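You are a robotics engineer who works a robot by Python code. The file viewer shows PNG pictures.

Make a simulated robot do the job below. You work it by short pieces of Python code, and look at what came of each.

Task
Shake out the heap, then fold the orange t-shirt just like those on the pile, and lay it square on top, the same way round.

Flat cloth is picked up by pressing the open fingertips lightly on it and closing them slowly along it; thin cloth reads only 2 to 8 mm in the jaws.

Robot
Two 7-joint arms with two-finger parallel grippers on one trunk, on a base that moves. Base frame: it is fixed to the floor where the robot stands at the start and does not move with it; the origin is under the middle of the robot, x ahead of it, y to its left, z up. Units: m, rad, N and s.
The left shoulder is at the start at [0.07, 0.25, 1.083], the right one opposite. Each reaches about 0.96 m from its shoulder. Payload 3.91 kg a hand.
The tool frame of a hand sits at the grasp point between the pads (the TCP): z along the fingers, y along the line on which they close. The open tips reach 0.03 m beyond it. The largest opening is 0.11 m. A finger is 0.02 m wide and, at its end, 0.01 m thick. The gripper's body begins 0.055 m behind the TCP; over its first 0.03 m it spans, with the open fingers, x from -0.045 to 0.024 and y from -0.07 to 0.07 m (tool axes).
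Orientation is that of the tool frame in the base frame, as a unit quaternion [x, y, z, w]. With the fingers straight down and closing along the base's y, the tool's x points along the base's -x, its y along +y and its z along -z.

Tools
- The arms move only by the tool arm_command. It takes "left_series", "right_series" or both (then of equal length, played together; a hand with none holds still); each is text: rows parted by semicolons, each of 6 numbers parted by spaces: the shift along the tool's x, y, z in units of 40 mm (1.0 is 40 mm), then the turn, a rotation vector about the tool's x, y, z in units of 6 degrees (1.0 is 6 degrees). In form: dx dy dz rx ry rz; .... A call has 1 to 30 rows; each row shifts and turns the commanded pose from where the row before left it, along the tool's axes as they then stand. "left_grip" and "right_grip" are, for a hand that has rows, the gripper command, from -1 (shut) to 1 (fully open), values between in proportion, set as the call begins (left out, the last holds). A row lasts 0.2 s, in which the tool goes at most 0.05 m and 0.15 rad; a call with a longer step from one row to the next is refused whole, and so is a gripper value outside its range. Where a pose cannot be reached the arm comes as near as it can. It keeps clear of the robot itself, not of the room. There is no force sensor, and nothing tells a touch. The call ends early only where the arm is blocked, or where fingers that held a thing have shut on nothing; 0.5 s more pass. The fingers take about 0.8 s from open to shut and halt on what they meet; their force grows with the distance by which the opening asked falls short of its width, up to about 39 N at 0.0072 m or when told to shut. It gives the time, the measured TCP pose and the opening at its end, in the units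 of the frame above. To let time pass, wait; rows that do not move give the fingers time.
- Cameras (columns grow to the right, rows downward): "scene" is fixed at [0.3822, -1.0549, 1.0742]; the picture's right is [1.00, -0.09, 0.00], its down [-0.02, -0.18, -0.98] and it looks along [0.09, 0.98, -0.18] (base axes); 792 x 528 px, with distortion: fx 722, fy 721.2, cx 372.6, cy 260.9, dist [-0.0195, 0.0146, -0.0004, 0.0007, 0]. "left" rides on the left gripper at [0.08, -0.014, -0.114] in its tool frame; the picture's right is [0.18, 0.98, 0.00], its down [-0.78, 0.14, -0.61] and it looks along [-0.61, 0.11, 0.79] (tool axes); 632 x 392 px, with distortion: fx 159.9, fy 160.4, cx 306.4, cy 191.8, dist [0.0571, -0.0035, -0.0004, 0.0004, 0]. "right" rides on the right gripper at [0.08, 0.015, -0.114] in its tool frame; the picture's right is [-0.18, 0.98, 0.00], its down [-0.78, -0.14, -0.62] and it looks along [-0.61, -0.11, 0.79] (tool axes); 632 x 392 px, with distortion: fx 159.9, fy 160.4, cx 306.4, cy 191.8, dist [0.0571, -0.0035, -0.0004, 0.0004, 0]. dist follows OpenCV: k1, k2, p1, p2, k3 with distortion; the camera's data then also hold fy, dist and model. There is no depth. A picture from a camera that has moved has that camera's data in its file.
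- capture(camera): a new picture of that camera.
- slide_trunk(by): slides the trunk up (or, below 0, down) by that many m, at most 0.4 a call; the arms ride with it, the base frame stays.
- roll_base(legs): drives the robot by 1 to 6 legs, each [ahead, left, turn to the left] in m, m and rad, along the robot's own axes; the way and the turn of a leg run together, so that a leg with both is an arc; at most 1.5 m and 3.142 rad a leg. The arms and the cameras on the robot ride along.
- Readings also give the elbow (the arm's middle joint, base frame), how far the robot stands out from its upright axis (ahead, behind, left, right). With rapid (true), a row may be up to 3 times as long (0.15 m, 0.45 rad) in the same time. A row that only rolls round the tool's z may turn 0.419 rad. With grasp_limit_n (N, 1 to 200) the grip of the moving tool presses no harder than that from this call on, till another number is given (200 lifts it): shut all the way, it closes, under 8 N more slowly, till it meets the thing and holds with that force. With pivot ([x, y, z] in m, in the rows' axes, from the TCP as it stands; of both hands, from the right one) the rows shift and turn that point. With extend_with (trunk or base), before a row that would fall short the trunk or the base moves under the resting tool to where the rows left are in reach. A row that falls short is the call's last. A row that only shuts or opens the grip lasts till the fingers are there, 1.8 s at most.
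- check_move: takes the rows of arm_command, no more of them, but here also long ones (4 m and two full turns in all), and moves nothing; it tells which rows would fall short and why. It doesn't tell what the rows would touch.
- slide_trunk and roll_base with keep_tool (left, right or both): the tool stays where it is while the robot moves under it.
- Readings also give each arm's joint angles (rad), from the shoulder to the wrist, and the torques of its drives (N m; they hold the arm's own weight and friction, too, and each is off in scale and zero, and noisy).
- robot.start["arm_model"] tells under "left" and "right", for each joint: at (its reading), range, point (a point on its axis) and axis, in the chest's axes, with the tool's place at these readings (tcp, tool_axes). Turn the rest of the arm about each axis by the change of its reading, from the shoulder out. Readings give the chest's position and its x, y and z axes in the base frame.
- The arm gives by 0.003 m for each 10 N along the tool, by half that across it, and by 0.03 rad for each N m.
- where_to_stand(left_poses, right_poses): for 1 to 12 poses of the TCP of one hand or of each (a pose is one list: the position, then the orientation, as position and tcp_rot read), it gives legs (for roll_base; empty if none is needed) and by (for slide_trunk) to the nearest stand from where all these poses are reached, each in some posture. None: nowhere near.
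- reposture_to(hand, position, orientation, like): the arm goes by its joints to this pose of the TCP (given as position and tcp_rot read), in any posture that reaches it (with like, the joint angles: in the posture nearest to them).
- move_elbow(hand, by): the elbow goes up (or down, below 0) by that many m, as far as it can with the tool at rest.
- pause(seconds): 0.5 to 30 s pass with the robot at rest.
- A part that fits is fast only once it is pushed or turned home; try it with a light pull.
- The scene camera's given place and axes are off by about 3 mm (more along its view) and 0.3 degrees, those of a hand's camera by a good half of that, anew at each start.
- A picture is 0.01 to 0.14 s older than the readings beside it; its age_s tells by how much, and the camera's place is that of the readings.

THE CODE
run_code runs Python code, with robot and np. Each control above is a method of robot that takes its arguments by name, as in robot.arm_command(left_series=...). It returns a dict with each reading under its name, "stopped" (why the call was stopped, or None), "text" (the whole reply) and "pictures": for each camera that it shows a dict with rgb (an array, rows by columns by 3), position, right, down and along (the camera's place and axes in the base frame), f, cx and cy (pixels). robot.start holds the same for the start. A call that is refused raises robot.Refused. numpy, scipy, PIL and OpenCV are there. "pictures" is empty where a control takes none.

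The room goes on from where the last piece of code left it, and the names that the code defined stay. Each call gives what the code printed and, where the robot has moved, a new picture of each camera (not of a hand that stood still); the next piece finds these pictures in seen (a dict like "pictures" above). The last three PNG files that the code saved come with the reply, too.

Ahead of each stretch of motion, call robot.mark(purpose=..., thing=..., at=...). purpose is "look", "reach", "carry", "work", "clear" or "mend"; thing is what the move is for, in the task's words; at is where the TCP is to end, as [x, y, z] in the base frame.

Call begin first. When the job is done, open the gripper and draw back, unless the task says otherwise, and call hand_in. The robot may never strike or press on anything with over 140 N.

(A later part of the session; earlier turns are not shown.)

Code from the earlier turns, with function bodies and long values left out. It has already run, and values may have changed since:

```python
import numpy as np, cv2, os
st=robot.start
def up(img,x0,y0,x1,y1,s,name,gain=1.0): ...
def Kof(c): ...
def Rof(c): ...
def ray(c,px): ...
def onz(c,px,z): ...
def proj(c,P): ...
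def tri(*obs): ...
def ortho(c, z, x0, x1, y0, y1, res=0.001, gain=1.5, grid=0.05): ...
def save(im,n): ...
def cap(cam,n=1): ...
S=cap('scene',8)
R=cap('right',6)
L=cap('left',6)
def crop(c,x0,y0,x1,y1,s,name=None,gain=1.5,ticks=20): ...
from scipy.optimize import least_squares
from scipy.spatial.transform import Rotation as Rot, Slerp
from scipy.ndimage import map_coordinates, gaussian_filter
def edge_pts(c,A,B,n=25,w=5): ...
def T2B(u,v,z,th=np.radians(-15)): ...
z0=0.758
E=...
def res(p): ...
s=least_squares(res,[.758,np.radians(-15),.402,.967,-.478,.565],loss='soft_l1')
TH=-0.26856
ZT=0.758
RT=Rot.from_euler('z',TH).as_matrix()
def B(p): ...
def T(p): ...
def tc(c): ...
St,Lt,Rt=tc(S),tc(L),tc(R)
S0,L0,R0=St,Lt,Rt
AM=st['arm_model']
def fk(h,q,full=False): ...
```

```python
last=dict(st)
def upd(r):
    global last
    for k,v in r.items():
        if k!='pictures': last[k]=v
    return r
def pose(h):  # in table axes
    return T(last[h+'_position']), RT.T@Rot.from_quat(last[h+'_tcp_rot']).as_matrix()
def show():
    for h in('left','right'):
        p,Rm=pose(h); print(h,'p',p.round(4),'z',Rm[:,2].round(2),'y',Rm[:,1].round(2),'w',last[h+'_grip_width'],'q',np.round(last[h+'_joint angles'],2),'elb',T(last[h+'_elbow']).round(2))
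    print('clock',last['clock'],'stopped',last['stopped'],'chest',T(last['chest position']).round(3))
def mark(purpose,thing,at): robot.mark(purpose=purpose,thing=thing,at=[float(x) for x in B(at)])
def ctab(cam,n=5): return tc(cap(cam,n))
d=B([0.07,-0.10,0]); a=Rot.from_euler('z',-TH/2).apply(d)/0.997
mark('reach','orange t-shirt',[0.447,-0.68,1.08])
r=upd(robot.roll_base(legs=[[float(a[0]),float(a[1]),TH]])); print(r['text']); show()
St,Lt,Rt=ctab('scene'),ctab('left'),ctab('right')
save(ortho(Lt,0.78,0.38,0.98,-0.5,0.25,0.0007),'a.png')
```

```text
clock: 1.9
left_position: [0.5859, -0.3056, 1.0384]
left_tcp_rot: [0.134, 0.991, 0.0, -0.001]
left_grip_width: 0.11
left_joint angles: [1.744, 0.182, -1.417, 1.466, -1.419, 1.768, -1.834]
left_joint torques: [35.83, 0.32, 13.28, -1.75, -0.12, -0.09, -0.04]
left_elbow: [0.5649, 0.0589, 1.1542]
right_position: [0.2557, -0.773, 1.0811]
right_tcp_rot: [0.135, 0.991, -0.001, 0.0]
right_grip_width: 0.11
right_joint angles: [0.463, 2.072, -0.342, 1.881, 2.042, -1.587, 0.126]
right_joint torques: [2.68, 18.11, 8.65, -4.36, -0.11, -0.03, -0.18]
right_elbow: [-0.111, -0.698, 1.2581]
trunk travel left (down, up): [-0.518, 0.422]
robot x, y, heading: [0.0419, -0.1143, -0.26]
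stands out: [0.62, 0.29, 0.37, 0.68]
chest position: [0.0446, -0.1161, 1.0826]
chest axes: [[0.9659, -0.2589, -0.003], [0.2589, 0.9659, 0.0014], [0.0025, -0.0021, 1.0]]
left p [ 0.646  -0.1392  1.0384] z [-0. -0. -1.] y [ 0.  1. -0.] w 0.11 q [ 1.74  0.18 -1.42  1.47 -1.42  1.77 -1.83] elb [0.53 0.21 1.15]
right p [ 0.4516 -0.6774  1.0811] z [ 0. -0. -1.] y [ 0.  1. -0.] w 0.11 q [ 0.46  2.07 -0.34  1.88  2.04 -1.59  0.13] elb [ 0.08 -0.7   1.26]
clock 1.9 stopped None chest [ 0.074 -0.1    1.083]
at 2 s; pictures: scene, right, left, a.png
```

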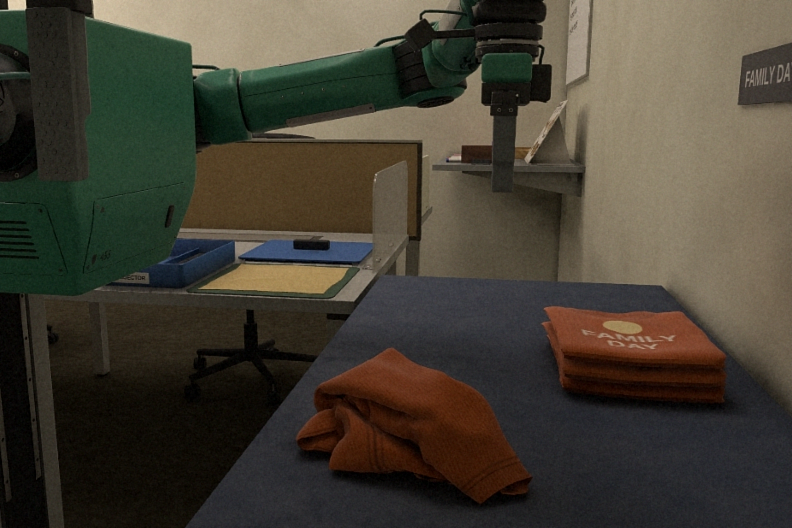

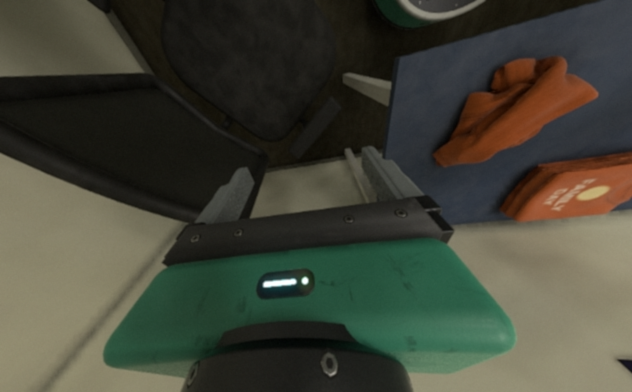

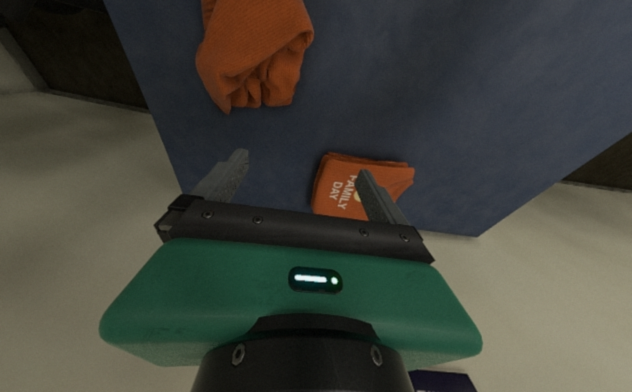

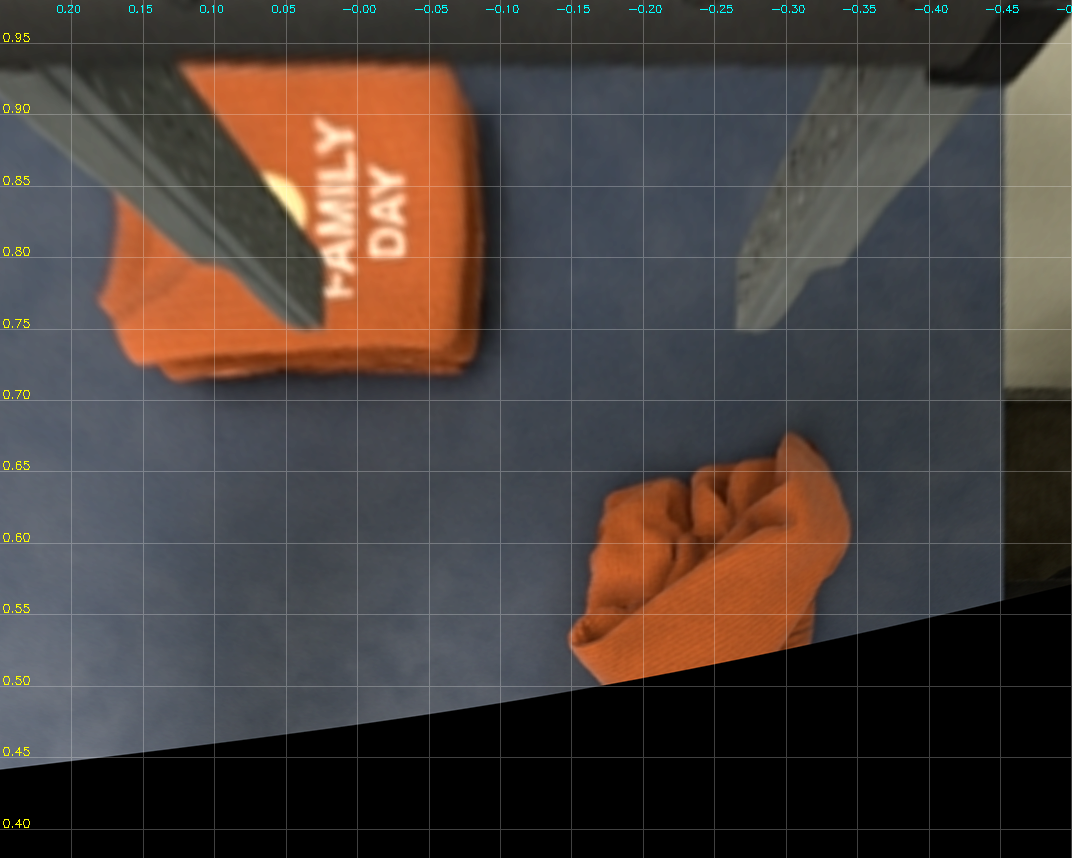

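```python
crop(Lt,180,0,330,125,8,'a.png',1.8,10)
crop(Rt,420,45,610,180,6,'b.png',1.8,10)
crop(Rt,490,140,632,230,8,'c.png',1.6,10)
print(tri((S0,(527,492)),(L0,(62,57.5))))
print(tri((S0,(532,477)),(L0,(62,57.5))))
```

```text
(array([ 0.6799, -0.3127,  0.7568]), [0.0035, 0.0035])
(array([ 0.6802, -0.3047,  0.7658]), [0.0006, 0.0006])
at 2 s; pictures: a.png, b.png, c.png
```

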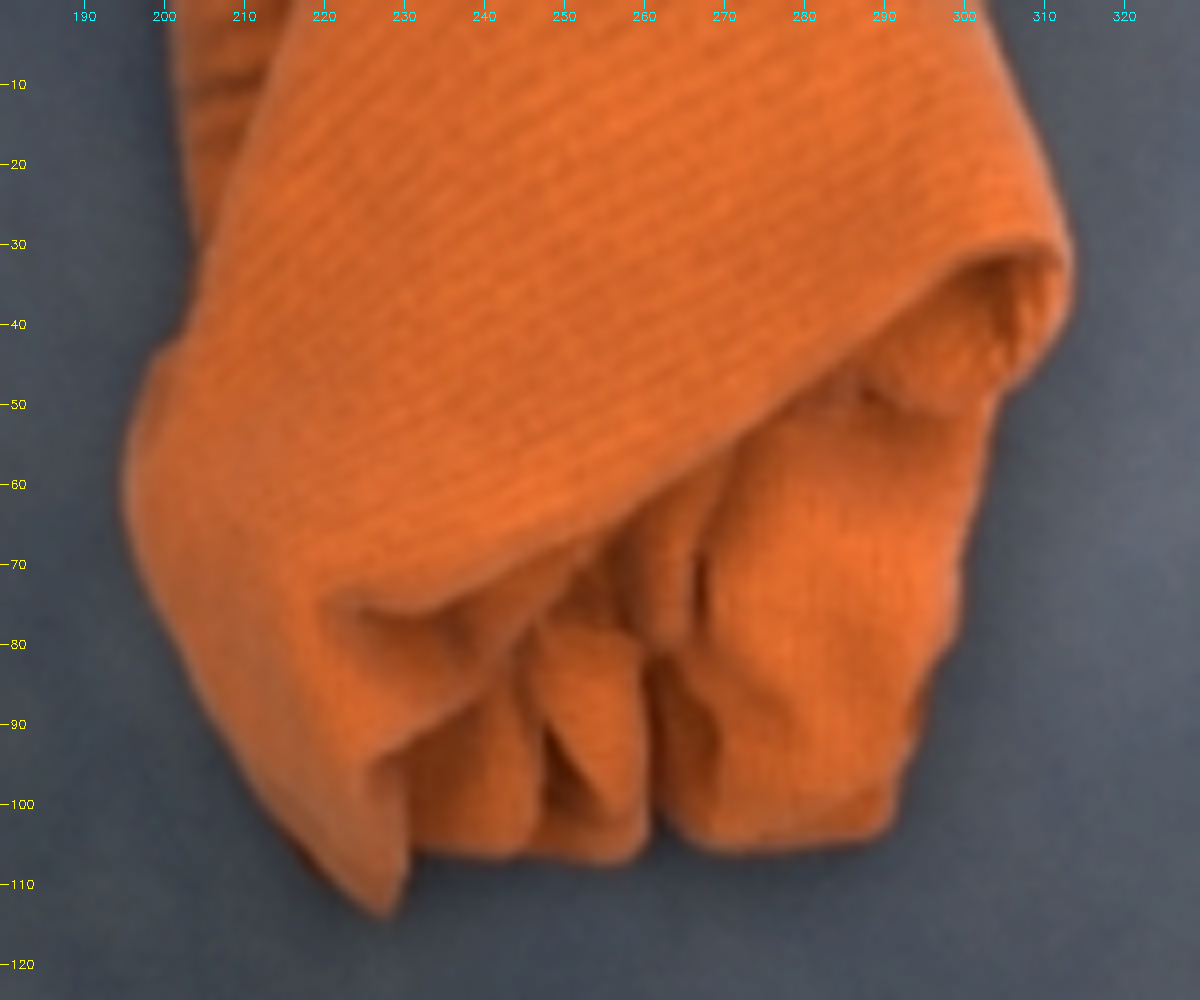

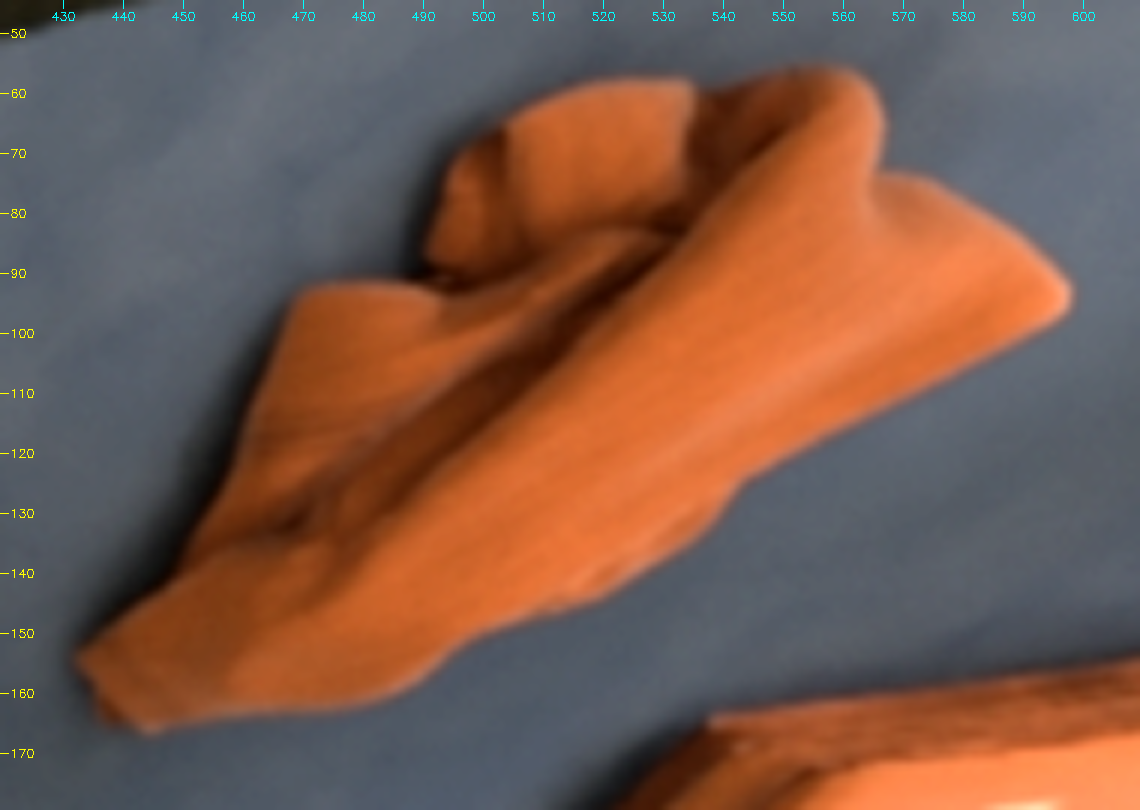

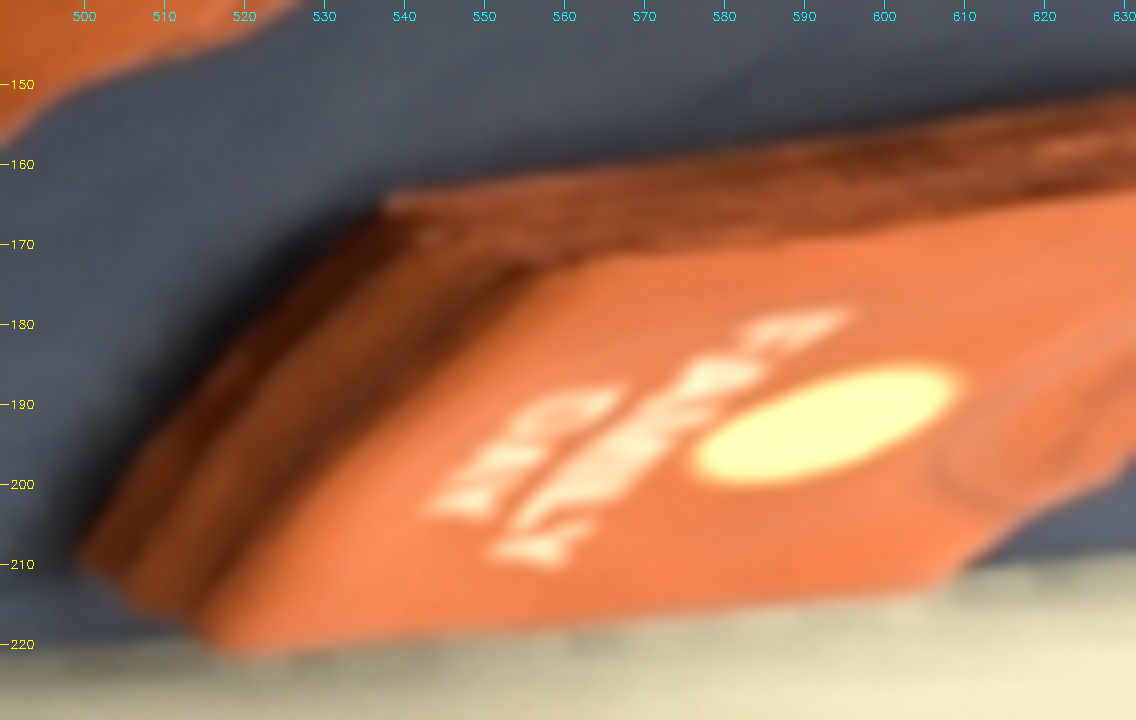

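```python
from scipy.interpolate import PchipInterpolator
def Rdown(yaw=0):  # fingers down, closing along v turned by yaw (deg)
    return Rot.from_euler('z',yaw,degrees=True).as_matrix()@np.array([[-1,0,0],[0,1,0],[0,0,-1.]])
def Rzy(z,y):
    z=np.array(z,float);z/=np.linalg.norm(z);y=np.array(y,float);y-=z*(y@z);y/=np.linalg.norm(y)
    return np.stack([np.cross(y,z),y,z],1)
def tilt(Rm,axis,deg): 
    a=np.array(axis,float);return Rot.from_rotvec(a/np.linalg.norm(a)*np.radians(deg)).as_matrix()@Rm
def ang(A,Bm): return Rot.from_matrix(A.T@Bm).magnitude()
def sample(ways,step=0.04,rstep=0.12,ease=True,n=None,start=None):
    # ways: {hand:[(p,R),...]} same count per hand -> {hand:[(p,R)] per row}
    W={h:[(start[h] if start else pose(h))]+[(np.array(p,float),Rm) for p,Rm in w] for h,w in ways.items()}
    for h in W:
        for i in range(1,len(W[h])):
            if W[h][i][1] is None: W[h][i]=(W[h][i][0],W[h][i-1][1])
    m=len(next(iter(W.values())))
    seg=[max(max(np.linalg.norm(w[i+1][0]-w[i][0])/step,ang(w[i][1],w[i+1][1])/rstep,0.05) for w in W.values()) for i in range(m-1)]
    s=np.r_[0,np.cumsum(seg)]
    N=n or max(1,int(np.ceil(s[-1]))+(1 if ease and s[-1]>2 else 0))
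    while True:
        wts=np.ones(N)
        if ease and N>3: wts[0]=wts[-1]=0.5
        t=np.r_[0,np.cumsum(wts)]/wts.sum()*s[-1]; t[-1]=s[-1]; out={};ok=True
        for h,w in W.items():
            P=PchipInterpolator(s,np.array([a for a,b in w]))(t); Rs=Slerp(s,Rot.from_matrix([b for a,b in w]))(np.clip(t,0,s[-1])).as_matrix()
            out[h]=list(zip(P,Rs))
            if np.linalg.norm(np.diff(P,axis=0),axis=1).max()>max(0.049,step*1.2) or max(ang(Rs[i],Rs[i+1]) for i in range(N))>max(0.147,rstep*1.2): ok=False
        if ok: return out
        N+=1
def rows(seq):
    o=[]
    for (p,A),(q,Bm) in zip(seq[:-1],seq[1:]):
        d=A.T@(q-p)/0.04; w=np.degrees(Rot.from_matrix(A.T@Bm).as_rotvec())/6
        o.append(' '.join('%.4f'%x for x in np.r_[d,w]))
    return '; '.join(o)
def gv(w): return float(np.clip(w/0.11*2-1,-1,1))
def play(seqs,grip=None,check=False,**kw):
    N=len(next(iter(seqs.values())))-1
    if check:
        idx=np.unique(np.linspace(0,N,min(N,30)+1).round().astype(int))
        r=robot.check_move(**{h+'_series':rows([s[i] for i in idx]) for h,s in seqs.items()}); print(N,'rows;',r['text']); return r
    k=int(np.ceil(N/30)); cuts=np.linspace(0,N,k+1).round().astype(int)
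    for a,b in zip(cuts[:-1],cuts[1:]):
        args={h+'_series':rows(([pose(h)] if a>0 else [s[a]])+s[a+1:b+1]) for h,s in seqs.items()}
        if grip and a==0:
            for h,w in grip.items(): args[h+'_grip']=gv(w)
        r=upd(robot.arm_command(**args,**kw))
        if r['stopped']: print('STOPPED',r['stopped']); break
    return r
def move(ways,grip=None,step=0.04,rstep=0.12,check=False,n=None,ease=True,**kw):
    return play(sample(ways,step,rstep,ease,n),grip,check,**kw)
# predicted joints along a path (least motion), to see limits early
def chest():
    return T(last['chest position']), RT.T@Rot.from_euler('z',last['robot x, y, heading'][2]).as_matrix()
def ikstep(h,q,p,Rm,dz=0,ch=None):
    c,C=ch or chest(); c=c+np.array([0,0,dz]); pc=C.T@(p-c); Rc=C.T@Rm
    rg=np.array(AM[h]['range']); q=np.clip(q,rg[:,0]+.021,rg[:,1]-.021)
    def f(x):
        P,Ro=fk(h,x); return np.r_[(P-pc)*100,Rot.from_matrix(Ro@Rc.T).as_rotvec()*30,(x-q)*0.3]
    s=least_squares(f,q,bounds=(rg[:,0]+.02,rg[:,1]-.02),max_nfev=30)
    return s.x,np.linalg.norm(s.fun[:3])/100,np.linalg.norm(s.fun[3:6])/30
def predict(seqs,dz=0,q0=None,every=3,ch=None):
    res={}
    for h,s in seqs.items():
        q=np.array(q0[h] if q0 else last[h+'_joint angles']); worst=0
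        for i,(p,Rm) in enumerate(s):
            q,e,er=ikstep(h,q,p,Rm,dz,ch); worst=max(worst,e)
            if i%every==0 or i==len(s)-1: print(h,i,p.round(2),q.round(2),'err %.3f %.2f'%(e,er) if e>0.002 or er>0.02 else '')
        res[h]=q
    return res
RLw=Rzy([0.45,-0.85,-0.25],[0.85,0.45,0])
print(RLw)
w1={'right':[([0.62,-0.40,0.97],Rdown(-35)),([0.660,-0.312,0.865],Rdown(-45))],
    'left':[([0.55,0.0,1.06],None),([0.48,0.06,1.08],None)]}
move(w1,check=True); predict(sample(w1));
```

```text
[[-1.17709931e-01  8.83787916e-01  4.52839145e-01]
 [ 2.22340980e-01  4.67887720e-01 -8.55362829e-01]
 [-9.67837208e-01 -1.03200742e-18 -2.51577303e-01]]
14 rows; every row is in reach
right 0 [ 0.45 -0.68  1.08] [ 0.45  2.06 -0.34  1.87  2.04 -1.58  0.12] 
right 3 [ 0.51 -0.59  1.07] [ 0.06  2.14 -0.02  1.93  2.12 -1.43  0.47] 
right 6 [ 0.56 -0.5   1.03] [-0.29  2.33  0.2   1.94  2.23 -1.2   0.8 ] 
right 9 [ 0.61 -0.42  0.98] [-0.54  2.54  0.31  1.9   2.31 -1.    1.1 ] 
right 12 [ 0.65 -0.34  0.91] [-0.87  2.55  0.61  1.82  2.09 -1.01  1.51] 
right 14 [ 0.66 -0.31  0.86] [-1.07  2.55  0.78  1.77  1.93 -1.04  1.7 ] 
left 0 [ 0.65 -0.14  1.04] [ 1.74  0.17 -1.42  1.45 -1.42  1.77 -1.84] 
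left 3 [ 0.63 -0.1   1.04] [ 1.74  0.27 -1.41  1.57 -1.4   1.78 -1.82] 
left 6 [ 0.6  -0.06  1.05] [ 1.74  0.4  -1.38  1.74 -1.36  1.79 -1.77] 
left 9 [ 0.56 -0.01  1.06] [ 1.76  0.53 -1.35  1.9  -1.31  1.81 -1.73] 
left 12 [0.51 0.04 1.07] [ 1.78  0.67 -1.3   2.07 -1.22  1.84 -1.68] 
left 14 [0.48 0.06 1.08] [ 1.8   0.74 -1.27  2.15 -1.15  1.85 -1.65]
at 2 s; pictures: scene
```

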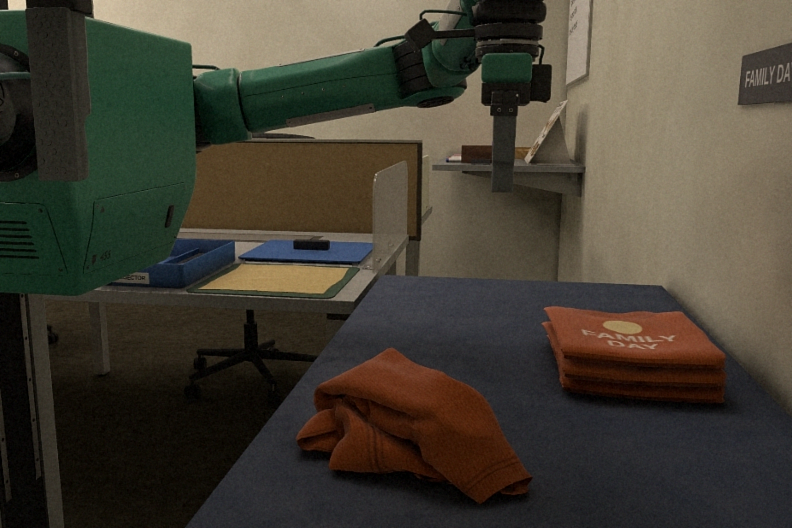

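```python
rng=np.random.default_rng(0)
def families(h,p,Rm,n=40,dz=0):
    rg=np.array(AM[h]['range']); out=[]
    for i in range(n):
        q=rg[:,0]+(rg[:,1]-rg[:,0])*rng.random(7)
        for k in range(3): q,e,er=ikstep(h,q,np.array(p),Rm,dz)
        if e<0.002 and er<0.01:
            c,C=chest(); el=C@fk(h,q,True)[2][3]+c+[0,0,dz]
            out.append((min((q-rg[:,0]).min(),(rg[:,1]-q).min()),q,el))
    out.sort(key=lambda a:-a[0]); return out
for m,q,el in families('right',[0.66,-0.312,0.90],Rdown(-45),50): print(round(m,2),q.round(2),el.round(2))
```

```text
0.62 [ 1.82  0.75 -1.9   1.77 -1.42  1.39 -1.37] [ 0.44 -0.6   1.15]
0.58 [ 1.77  0.76 -1.83  1.77  1.69 -1.43  1.77] [ 0.44 -0.61  1.14]
0.55 [ 1.91  0.73 -2.01  1.77  1.78 -1.32  1.76] [ 0.44 -0.6   1.18]
0.52 [ 1.69  0.78 -1.72  1.77  1.65 -1.49  1.78] [ 0.44 -0.61  1.12]
0.49 [ 1.95  0.71 -2.07  1.77 -1.33  1.28 -1.4 ] [ 0.44 -0.59  1.19]
0.37 [ 1.5   0.78 -1.46  1.77  1.54 -1.64  1.78] [ 0.44 -0.61  1.07]
0.28 [ 2.09  0.63 -2.28  1.77  1.94 -1.14  1.7 ] [ 0.44 -0.57  1.24]
0.27 [ 1.38  0.76 -1.3   1.77 -1.68  1.73 -1.36] [ 0.44 -0.61  1.03]
0.26 [ 1.36  0.76 -1.27  1.77  1.45 -1.75  1.78] [ 0.44 -0.61  1.03]
0.24 [ 1.33  0.75 -1.24  1.77 -1.71  1.77 -1.37] [ 0.44 -0.6   1.02]
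0.14 [ 1.21  0.71 -1.07  1.77  1.35 -1.87  1.75] [ 0.44 -0.59  0.98]
0.12 [ 2.19  0.55 -2.44  1.77  2.06 -1.03  1.64] [ 0.44 -0.54  1.27]
0.07 [-1.08  2.49  0.9   1.77  1.91 -1.17  1.71] [ 0.44 -0.57  1.23]
0.06 [ 2.22  0.51 -2.5   1.77 -1.03  0.98 -1.53] [ 0.43 -0.53  1.29]
0.06 [-1.05  2.51  0.86  1.77  1.94 -1.14  1.7 ] [ 0.44 -0.57  1.24]
0.05 [-1.1   2.47  0.94  1.77 -1.25  1.19 -1.42] [ 0.44 -0.58  1.22]
0.03 [-1.01  2.54  0.8   1.77  1.98 -1.1   1.68] [ 0.44 -0.56  1.25]
0.02 [ 2.25  0.48 -2.55  1.77  2.16 -0.95  1.59] [ 0.43 -0.52  1.3 ]
0.02 [ 1.1   0.65 -0.9   1.77  1.25 -1.99  1.72] [ 0.44 -0.58  0.95]
0.02 [ 1.1   0.65 -0.9   1.77 -1.89  1.99 -1.42] [ 0.44 -0.58  0.95]
0.02 [ 1.1   0.65 -0.9   1.77 -1.89  1.99 -1.42] [ 0.44 -0.58  0.95]
0.02 [ 1.1   0.65 -0.9   1.77  1.25 -1.99  1.72] [ 0.44 -0.58  0.95]
0.02 [-1.13  2.46  0.98  1.77  1.86 -1.22  1.73] [ 0.44 -0.58  1.21]
0.02 [ 1.1   0.65 -0.9   1.77  1.25 -1.99  1.72] [ 0.44 -0.58  0.95]
0.02 [ 1.1   0.65 -0.9   1.77  1.25 -1.99  1.72] [ 0.44 -0.58  0.95]
0.02 [ 1.1   0.65 -0.9   1.77  1.25 -1.99  1.72] [ 0.44 -0.58  0.95]
0.02 [ 1.1   0.65 -0.9   1.77  1.25 -1.99  1.72] [ 0.44 -0.58  0.95]
0.02 [ 1.1   0.65 -0.9   1.77  1.25 -1.99  1.72] [ 0.44 -0.58  0.95]
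0.02 [-1.    2.55  0.78  1.77  1.99 -1.08  1.67] [ 0.44 -0.56  1.26]
at 2 s; pictures: none, as the robot has not moved
```

```python
def quatB(Rm): return [float(x) for x in Rot.from_matrix(RT@Rm).as_quat()]
qa=np.array(last['right_joint angles']); qb=np.array([1.77,0.76,-1.83,1.77,1.69,-1.43,1.77])
c,C=chest()
for t in np.linspace(0,1,7):
    P,Ro,pts=fk('right',qa*(1-t)+qb*t,True); print((C@P+c).round(2),(C@Ro)[:,2].round(2),(C@pts[3]+c).round(2))
RLw=Rzy([0.45,-0.72,-0.52],[0.85,0.53,0])
wl={'left':[([0.47,0.06,1.06],RLw)]}
move(wl,check=True); predict(sample(wl));
```

```text
[ 0.45 -0.67  1.09] [ 0.01 -0.01 -1.  ] [ 0.08 -0.7   1.26]
[ 0.47 -0.67  1.01] [ 0.03  0.17 -0.98] [ 0.1  -0.73  1.17]
[ 0.51 -0.62  0.94] [ 0.01  0.3  -0.95] [ 0.15 -0.75  1.1 ]
[ 0.56 -0.55  0.9 ] [-0.03  0.36 -0.93] [ 0.22 -0.74  1.06]
[ 0.61 -0.46  0.88] [-0.07  0.32 -0.94] [ 0.31 -0.71  1.05]
[ 0.64 -0.37  0.89] [-0.07  0.2  -0.98] [ 0.39 -0.67  1.08]
[ 0.66 -0.31  0.9 ] [-0.   -0.01 -1.  ] [ 0.44 -0.61  1.14]
13 rows; left hand would fall short: row 12, 13 (row 12: joint 4 at its end (1 is at the shoulder); short by 0.02 m and 0.105 rad; the last pose is in reach with the trunk moved by -0.05 m; with extend_with the robot looks for a place from which the rows are in reach)
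left 0 [ 0.65 -0.14  1.04] [ 1.74  0.17 -1.42  1.45 -1.42  1.77 -1.84] 
left 3 [ 0.61 -0.1   1.04] [ 1.72  0.37 -1.37  1.79 -1.53  1.64 -1.91] 
left 6 [ 0.57 -0.05  1.05] [ 1.68  0.61 -1.3   2.13 -1.66  1.47 -2.05] 
left 9 [0.52 0.   1.05] [ 1.59  0.89 -1.2   2.38 -1.74  1.25 -2.28] 
left 12 [0.48 0.05 1.06] [ 1.44  1.22 -1.08  2.49 -1.59  0.9  -2.76] err 0.013 0.03
left 13 [0.47 0.06 1.06] [ 1.39  1.28 -1.05  2.49 -1.52  0.84 -2.89] err 0.017 0.03
at 2 s; pictures: scene
```

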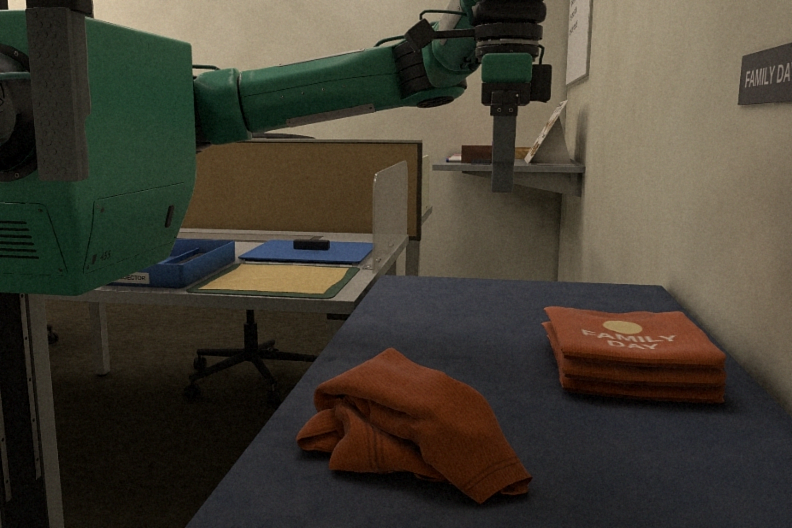

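```python
RLw=Rzy([0.3,-0.75,-0.58],[0.93,0.37,0])
wl={'left':[([0.54,0.04,1.06],RLw)]}
r=move(wl,check=True)
if 'every row' in r['text']:
    mark('reach','orange t-shirt',[0.54,0.04,1.06]); move(wl,grip={'left':0.06})
    mark('reach','orange t-shirt',[0.66,-0.312,0.89])
    r=upd(robot.reposture_to(hand='right',position=[float(x) for x in B([0.66,-0.312,0.89])],orientation=quatB(Rdown(-45)),like=[float(x) for x in qb]))
    show()
    Rt=ctab('right'); St=ctab('scene')
    save(ortho(Rt,0.768,0.52,0.76,-0.44,-0.18,0.0003,grid=0.02),'a.png')
```

```text
14 rows; left hand would fall short: row 14 (row 14: joint 7 at its end (1 is at the shoulder); short by 0.007 m and 0.052 rad; another posture of the arm reaches the last pose; with extend_with the robot looks for a place from which the rows are in reach)
at 2 s; pictures: scene
```

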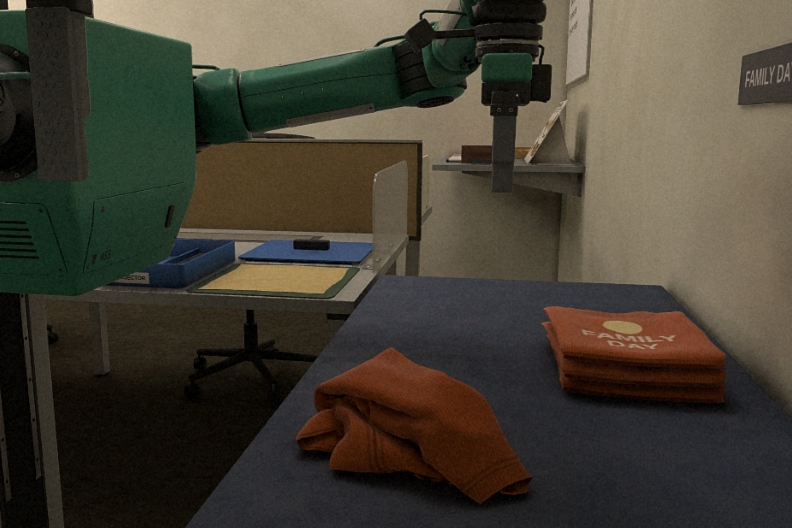

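```python
RLw=Rzy([0.25,-0.93,-0.25],[-0.97,-0.25,0])
wl={'left':[([0.57,0.06,1.08],RLw)]}
r=move(wl,check=True,rstep=0.14)
if 'every row' in r['text']:
    mark('reach','orange t-shirt',[0.57,0.06,1.08]); move(wl,grip={'left':0.06},rstep=0.14)
    mark('reach','orange t-shirt',[0.66,-0.312,0.89])
    r=upd(robot.reposture_to(hand='right',position=[float(x) for x in B([0.66,-0.312,0.89])],orientation=quatB(Rdown(-45)),like=[float(x) for x in qb]))
    show()
    Rt=ctab('right'); St=ctab('scene')
    save(ortho(Rt,0.768,0.52,0.76,-0.44,-0.18,0.0003,grid=0.02),'a.png')
```

```text
17 rows; every row is in reach
left p [0.5687 0.0612 1.0809] z [ 0.25 -0.94 -0.25] y [-0.97 -0.26 -0.  ] w 0.0596 q [ 1.21  1.19 -1.    2.18 -0.94  0.62 -0.62] elb [0.29 0.52 1.03]
right p [ 0.6597 -0.3114  0.8894] z [-0. -0. -1.] y [ 0.71  0.7  -0.  ] w 0.11 q [ 1.74  0.77 -1.8   1.78  1.67 -1.44  1.79] elb [ 0.44 -0.61  1.13]
clock 10.4 stopped None chest [ 0.075 -0.098  1.082]
at 10 s; pictures: scene, right, left, a.png
```

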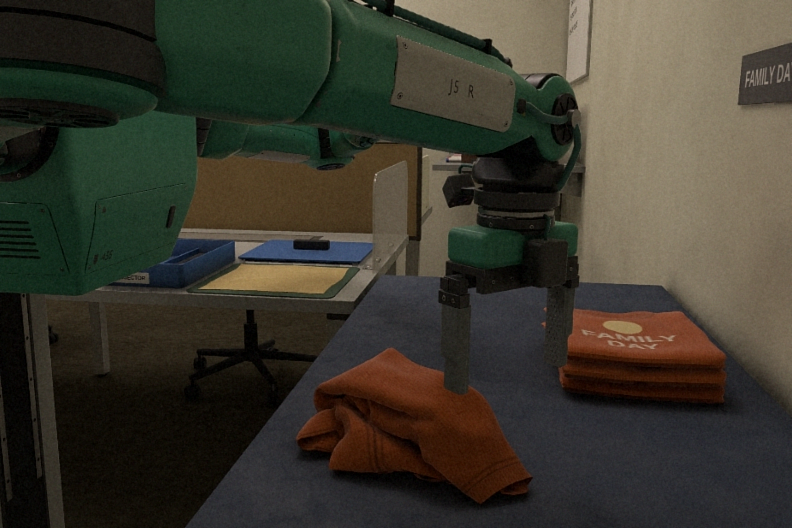

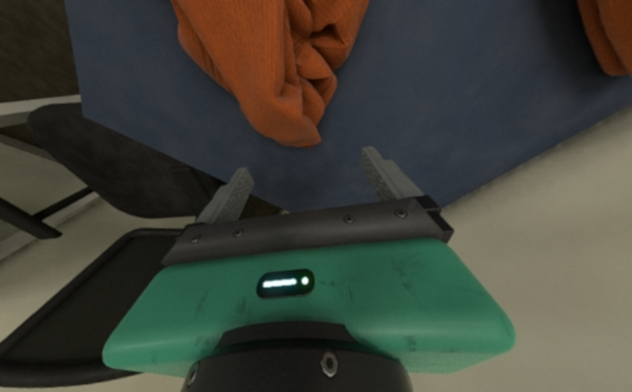

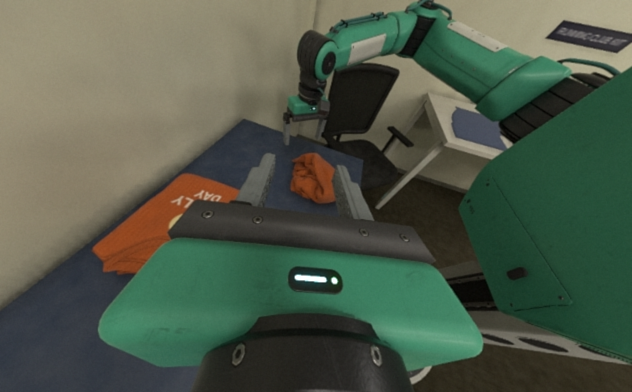

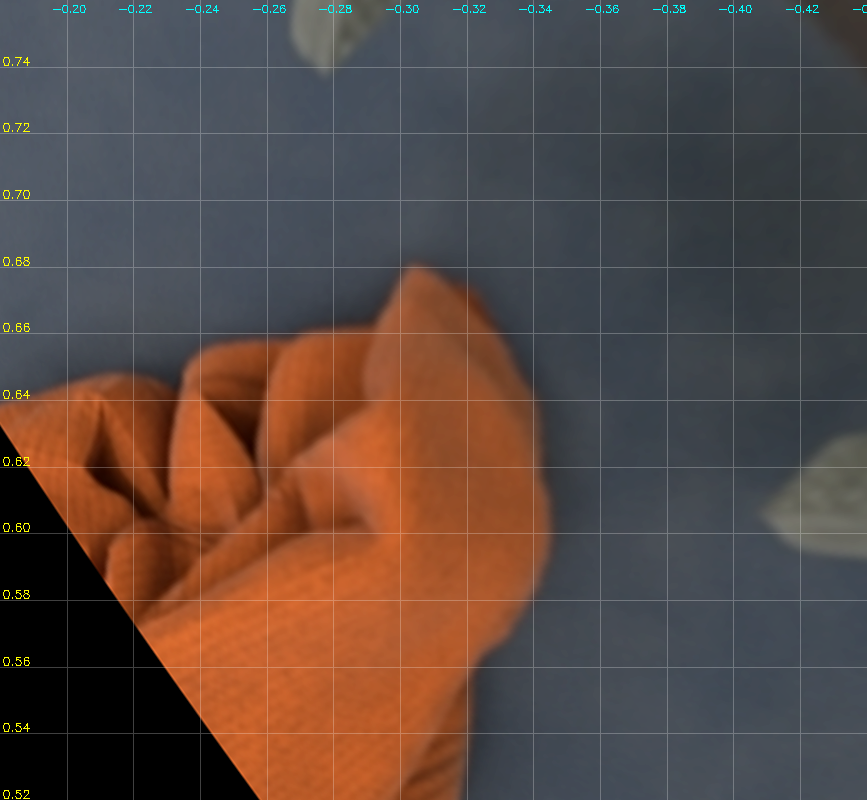

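```python
def tq(h): return np.round(last[h+'_joint torques'],1)
print(tq('right'))
mark('reach','orange t-shirt',[0.660,-0.315,0.788])
move({'right':[([0.664,-0.319,0.83],None),([0.660,-0.315,0.788],Rdown(-45))]},grip={'right':0.062},step=0.02)
show(); print(tq('right'))
St=ctab('scene'); Rt=ctab('right')
crop(St,420,400,600,528,6,'a.png',2.0); crop(Rt,220,60,400,220,5,'b.png',1.8)
```

```text
[22.6 -1.5 10.3 -0.1  0.  -0.1 -0.1]
left p [0.5687 0.0612 1.0809] z [ 0.25 -0.94 -0.25] y [-0.97 -0.26 -0.  ] w 0.0596 q [ 1.21  1.19 -1.    2.18 -0.94  0.62 -0.62] elb [0.29 0.52 1.03]
right p [ 0.6604 -0.3155  0.7882] z [ 0.  0. -1.] y [0.7  0.71 0.  ] w 0.0625 q [ 1.59  0.75 -1.86  1.75  1.53 -1.29  1.79] elb [ 0.45 -0.61  1.08]
clock 12.4 stopped None chest [ 0.074 -0.098  1.081]
[22.  -0.4 10.3  0.4  0.  -0.1 -0.3]
at 12 s; pictures: scene, right, a.png, b.png
```

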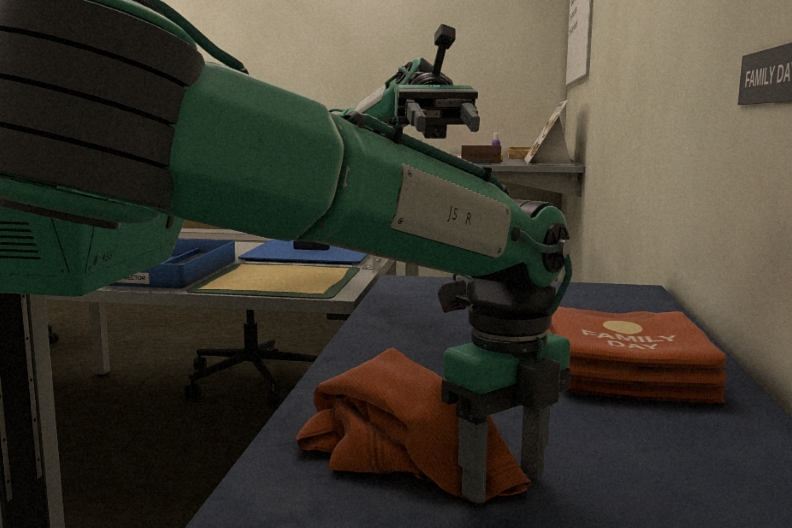

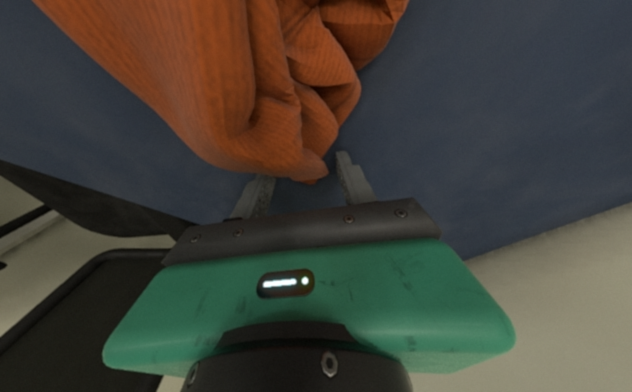

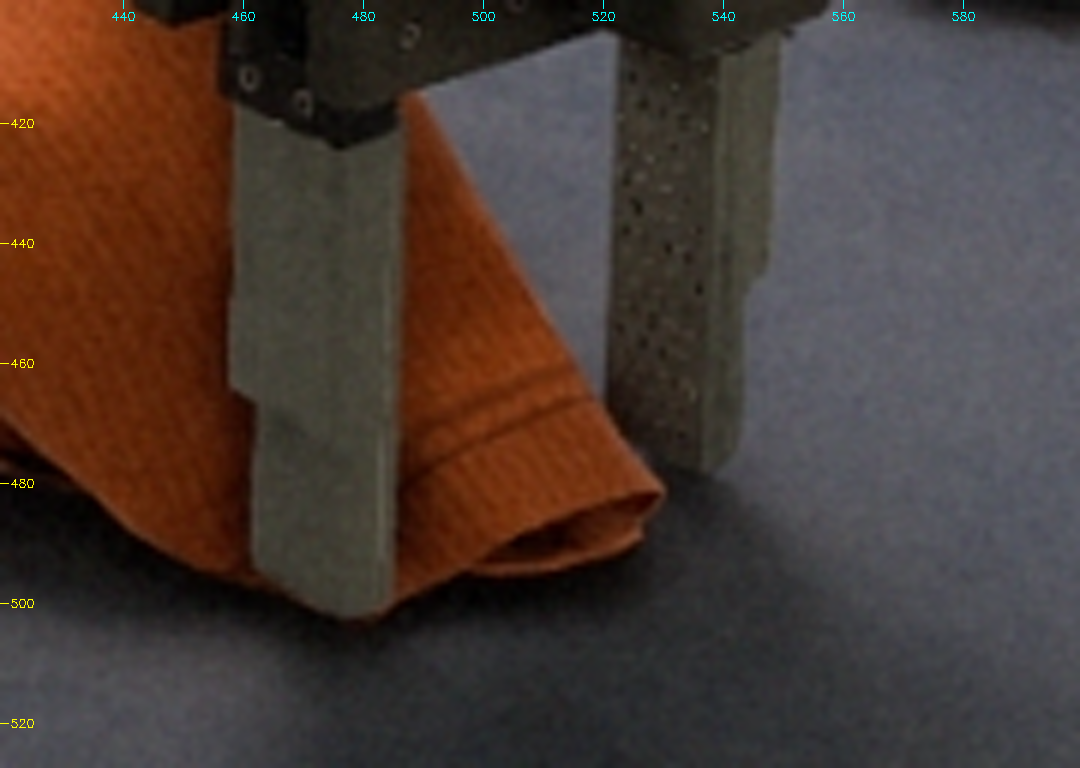

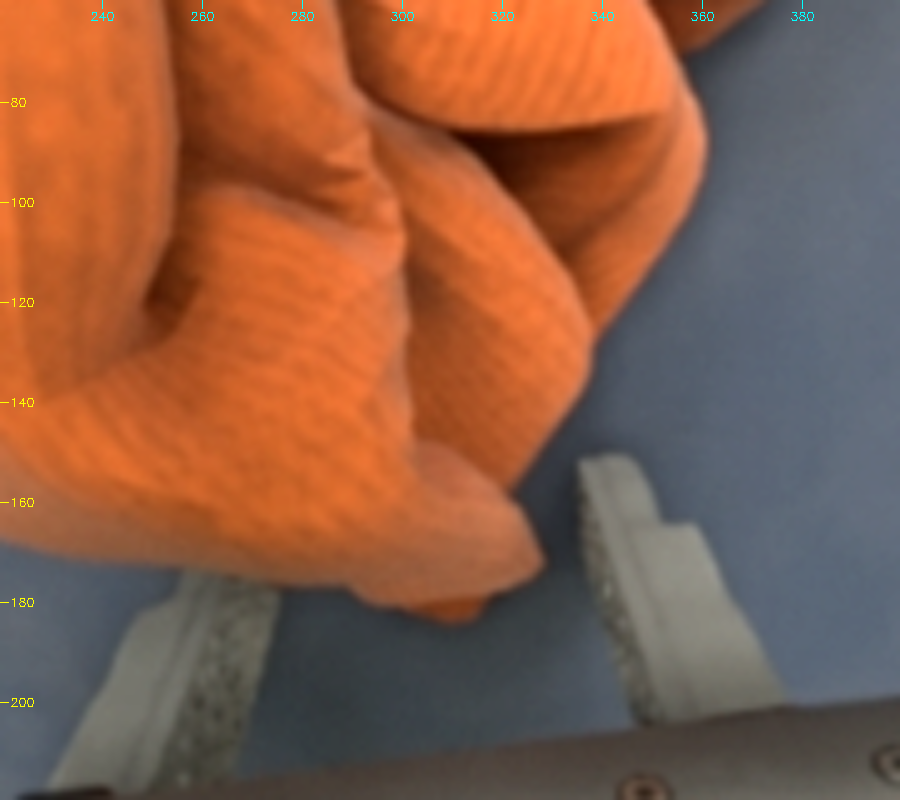

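```python
Z6='0 0 0 0 0 0'
def grip(hs,w,nrows=1,**kw):
    args={}
    for h in hs: args[h+'_series']='; '.join([Z6]*nrows); args[h+'_grip']=gv(w[h] if isinstance(w,dict) else w)
    r=upd(robot.arm_command(**args,**kw)); print('grip',[(h,last[h+'_grip_width']) for h in hs],r['stopped'],last['clock']); return r
move({'right':[([0.660,-0.315,0.7865],Rdown(-45))]}); show(); print(tq('right'))
grip(['right'],0,grasp_limit_n=7); print(tq('right'))
grip(['right'],0,grasp_limit_n=200); show()
St=ctab('scene'); Rt=ctab('right')
crop(St,420,400,600,528,6,'a.png',2.0); crop(Rt,220,60,400,220,5,'b.png',1.8)
```

```text
left p [0.5687 0.0612 1.0808] z [ 0.25 -0.94 -0.25] y [-0.97 -0.26 -0.  ] w 0.0596 q [ 1.21  1.19 -1.    2.18 -0.94  0.62 -0.62] elb [0.29 0.52 1.03]
right p [ 0.6602 -0.3155  0.7867] z [ 0.  0. -1.] y [0.7  0.71 0.  ] w 0.0625 q [ 1.59  0.75 -1.87  1.75  1.53 -1.29  1.79] elb [ 0.45 -0.61  1.08]
clock 12.9 stopped None chest [ 0.074 -0.098  1.081]
[21.7 -1.2  9.7  0.2  0.  -0.1 -0.3]
grip [('right', 0.0061)] None 17.1
[21.1 -1.2  9.4  0.  -0.1 -0.  -0.3]
grip [('right', 0.0061)] None 17.4
left p [0.5687 0.0612 1.0808] z [ 0.25 -0.94 -0.25] y [-0.97 -0.26 -0.  ] w 0.0596 q [ 1.21  1.19 -1.    2.18 -0.94  0.62 -0.62] elb [0.29 0.52 1.03]
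right p [ 0.6605 -0.315   0.7872] z [-0. -0. -1.] y [ 0.71  0.71 -0.  ] w 0.0061 q [ 1.59  0.75 -1.86  1.74  1.53 -1.3   1.79] elb [ 0.45 -0.6   1.08]
clock 17.4 stopped None chest [ 0.074 -0.098  1.081]
at 17 s; pictures: scene, right, a.png, b.png
```

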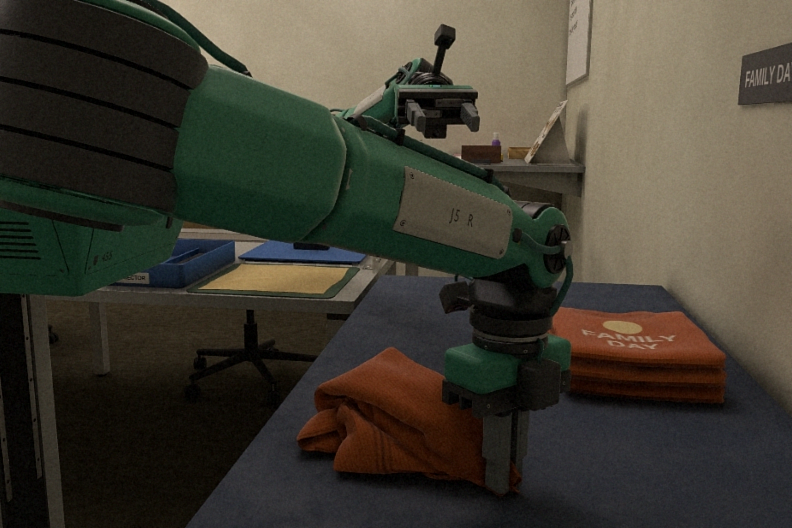

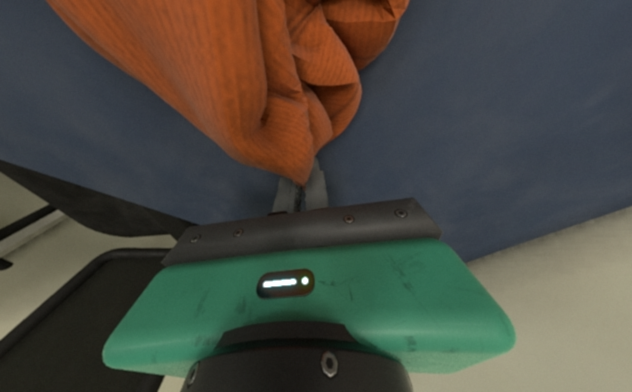

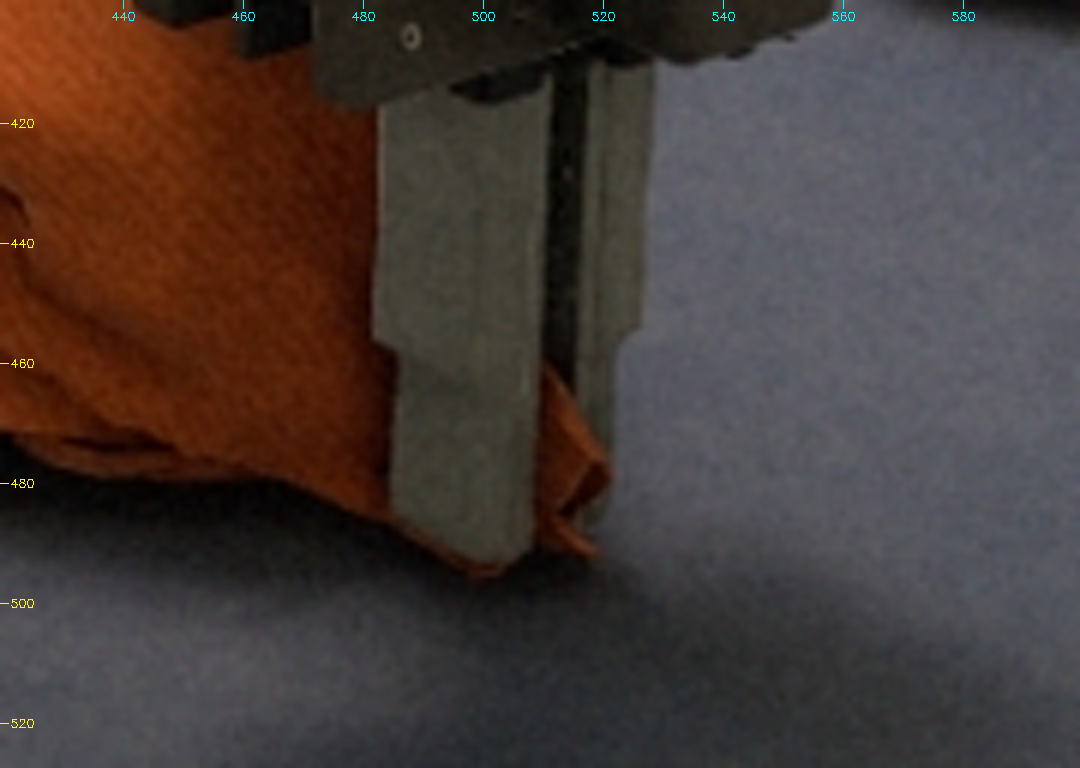

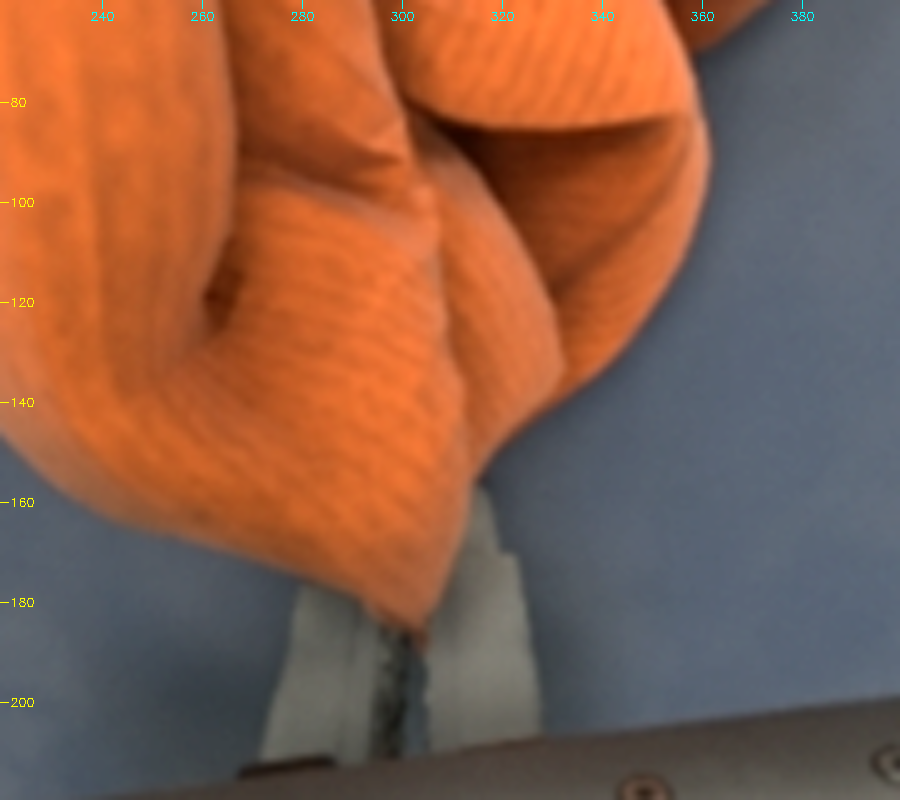

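```python
RRh=Rzy([0.62,0.45,-0.64],[-0.587,0.81,0])
w={'right':[([0.645,-0.30,0.92],Rdown(-40)),([0.61,-0.25,1.12],Rzy([0.3,0.0,-0.95],[0,1,0])),([0.60,-0.22,1.36],RRh)]}
r=move(w,check=True)
if 'every row' in r['text']:
    mark('work','orange t-shirt',[0.60,-0.22,1.36]); move(w,step=0.035); upd(robot.pause(seconds=1.0)); show()
    St,Lt,Rt=ctab('scene'),ctab('left'),ctab('right')
    crop(St,300,0,600,450,2.4,'a.png',2.0); crop(Lt,220,0,400,220,5,'b.png',1.8)
```

```text
18 rows; every row is in reach
left p [0.5687 0.0612 1.0808] z [ 0.25 -0.94 -0.25] y [-0.97 -0.26 -0.  ] w 0.0596 q [ 1.21  1.19 -1.    2.18 -0.94  0.62 -0.62] elb [0.29 0.52 1.03]
right p [ 0.5999 -0.2223  1.3602] z [ 0.62  0.45 -0.64] y [-0.59  0.81  0.  ] w 0.0049 q [ 2.21  0.74 -1.25  1.75  1.76 -1.42  0.58] elb [ 0.39 -0.6   1.27]
clock 22.7 stopped None chest [ 0.074 -0.098  1.082]
at 23 s; pictures: scene, right, a.png, b.png
```

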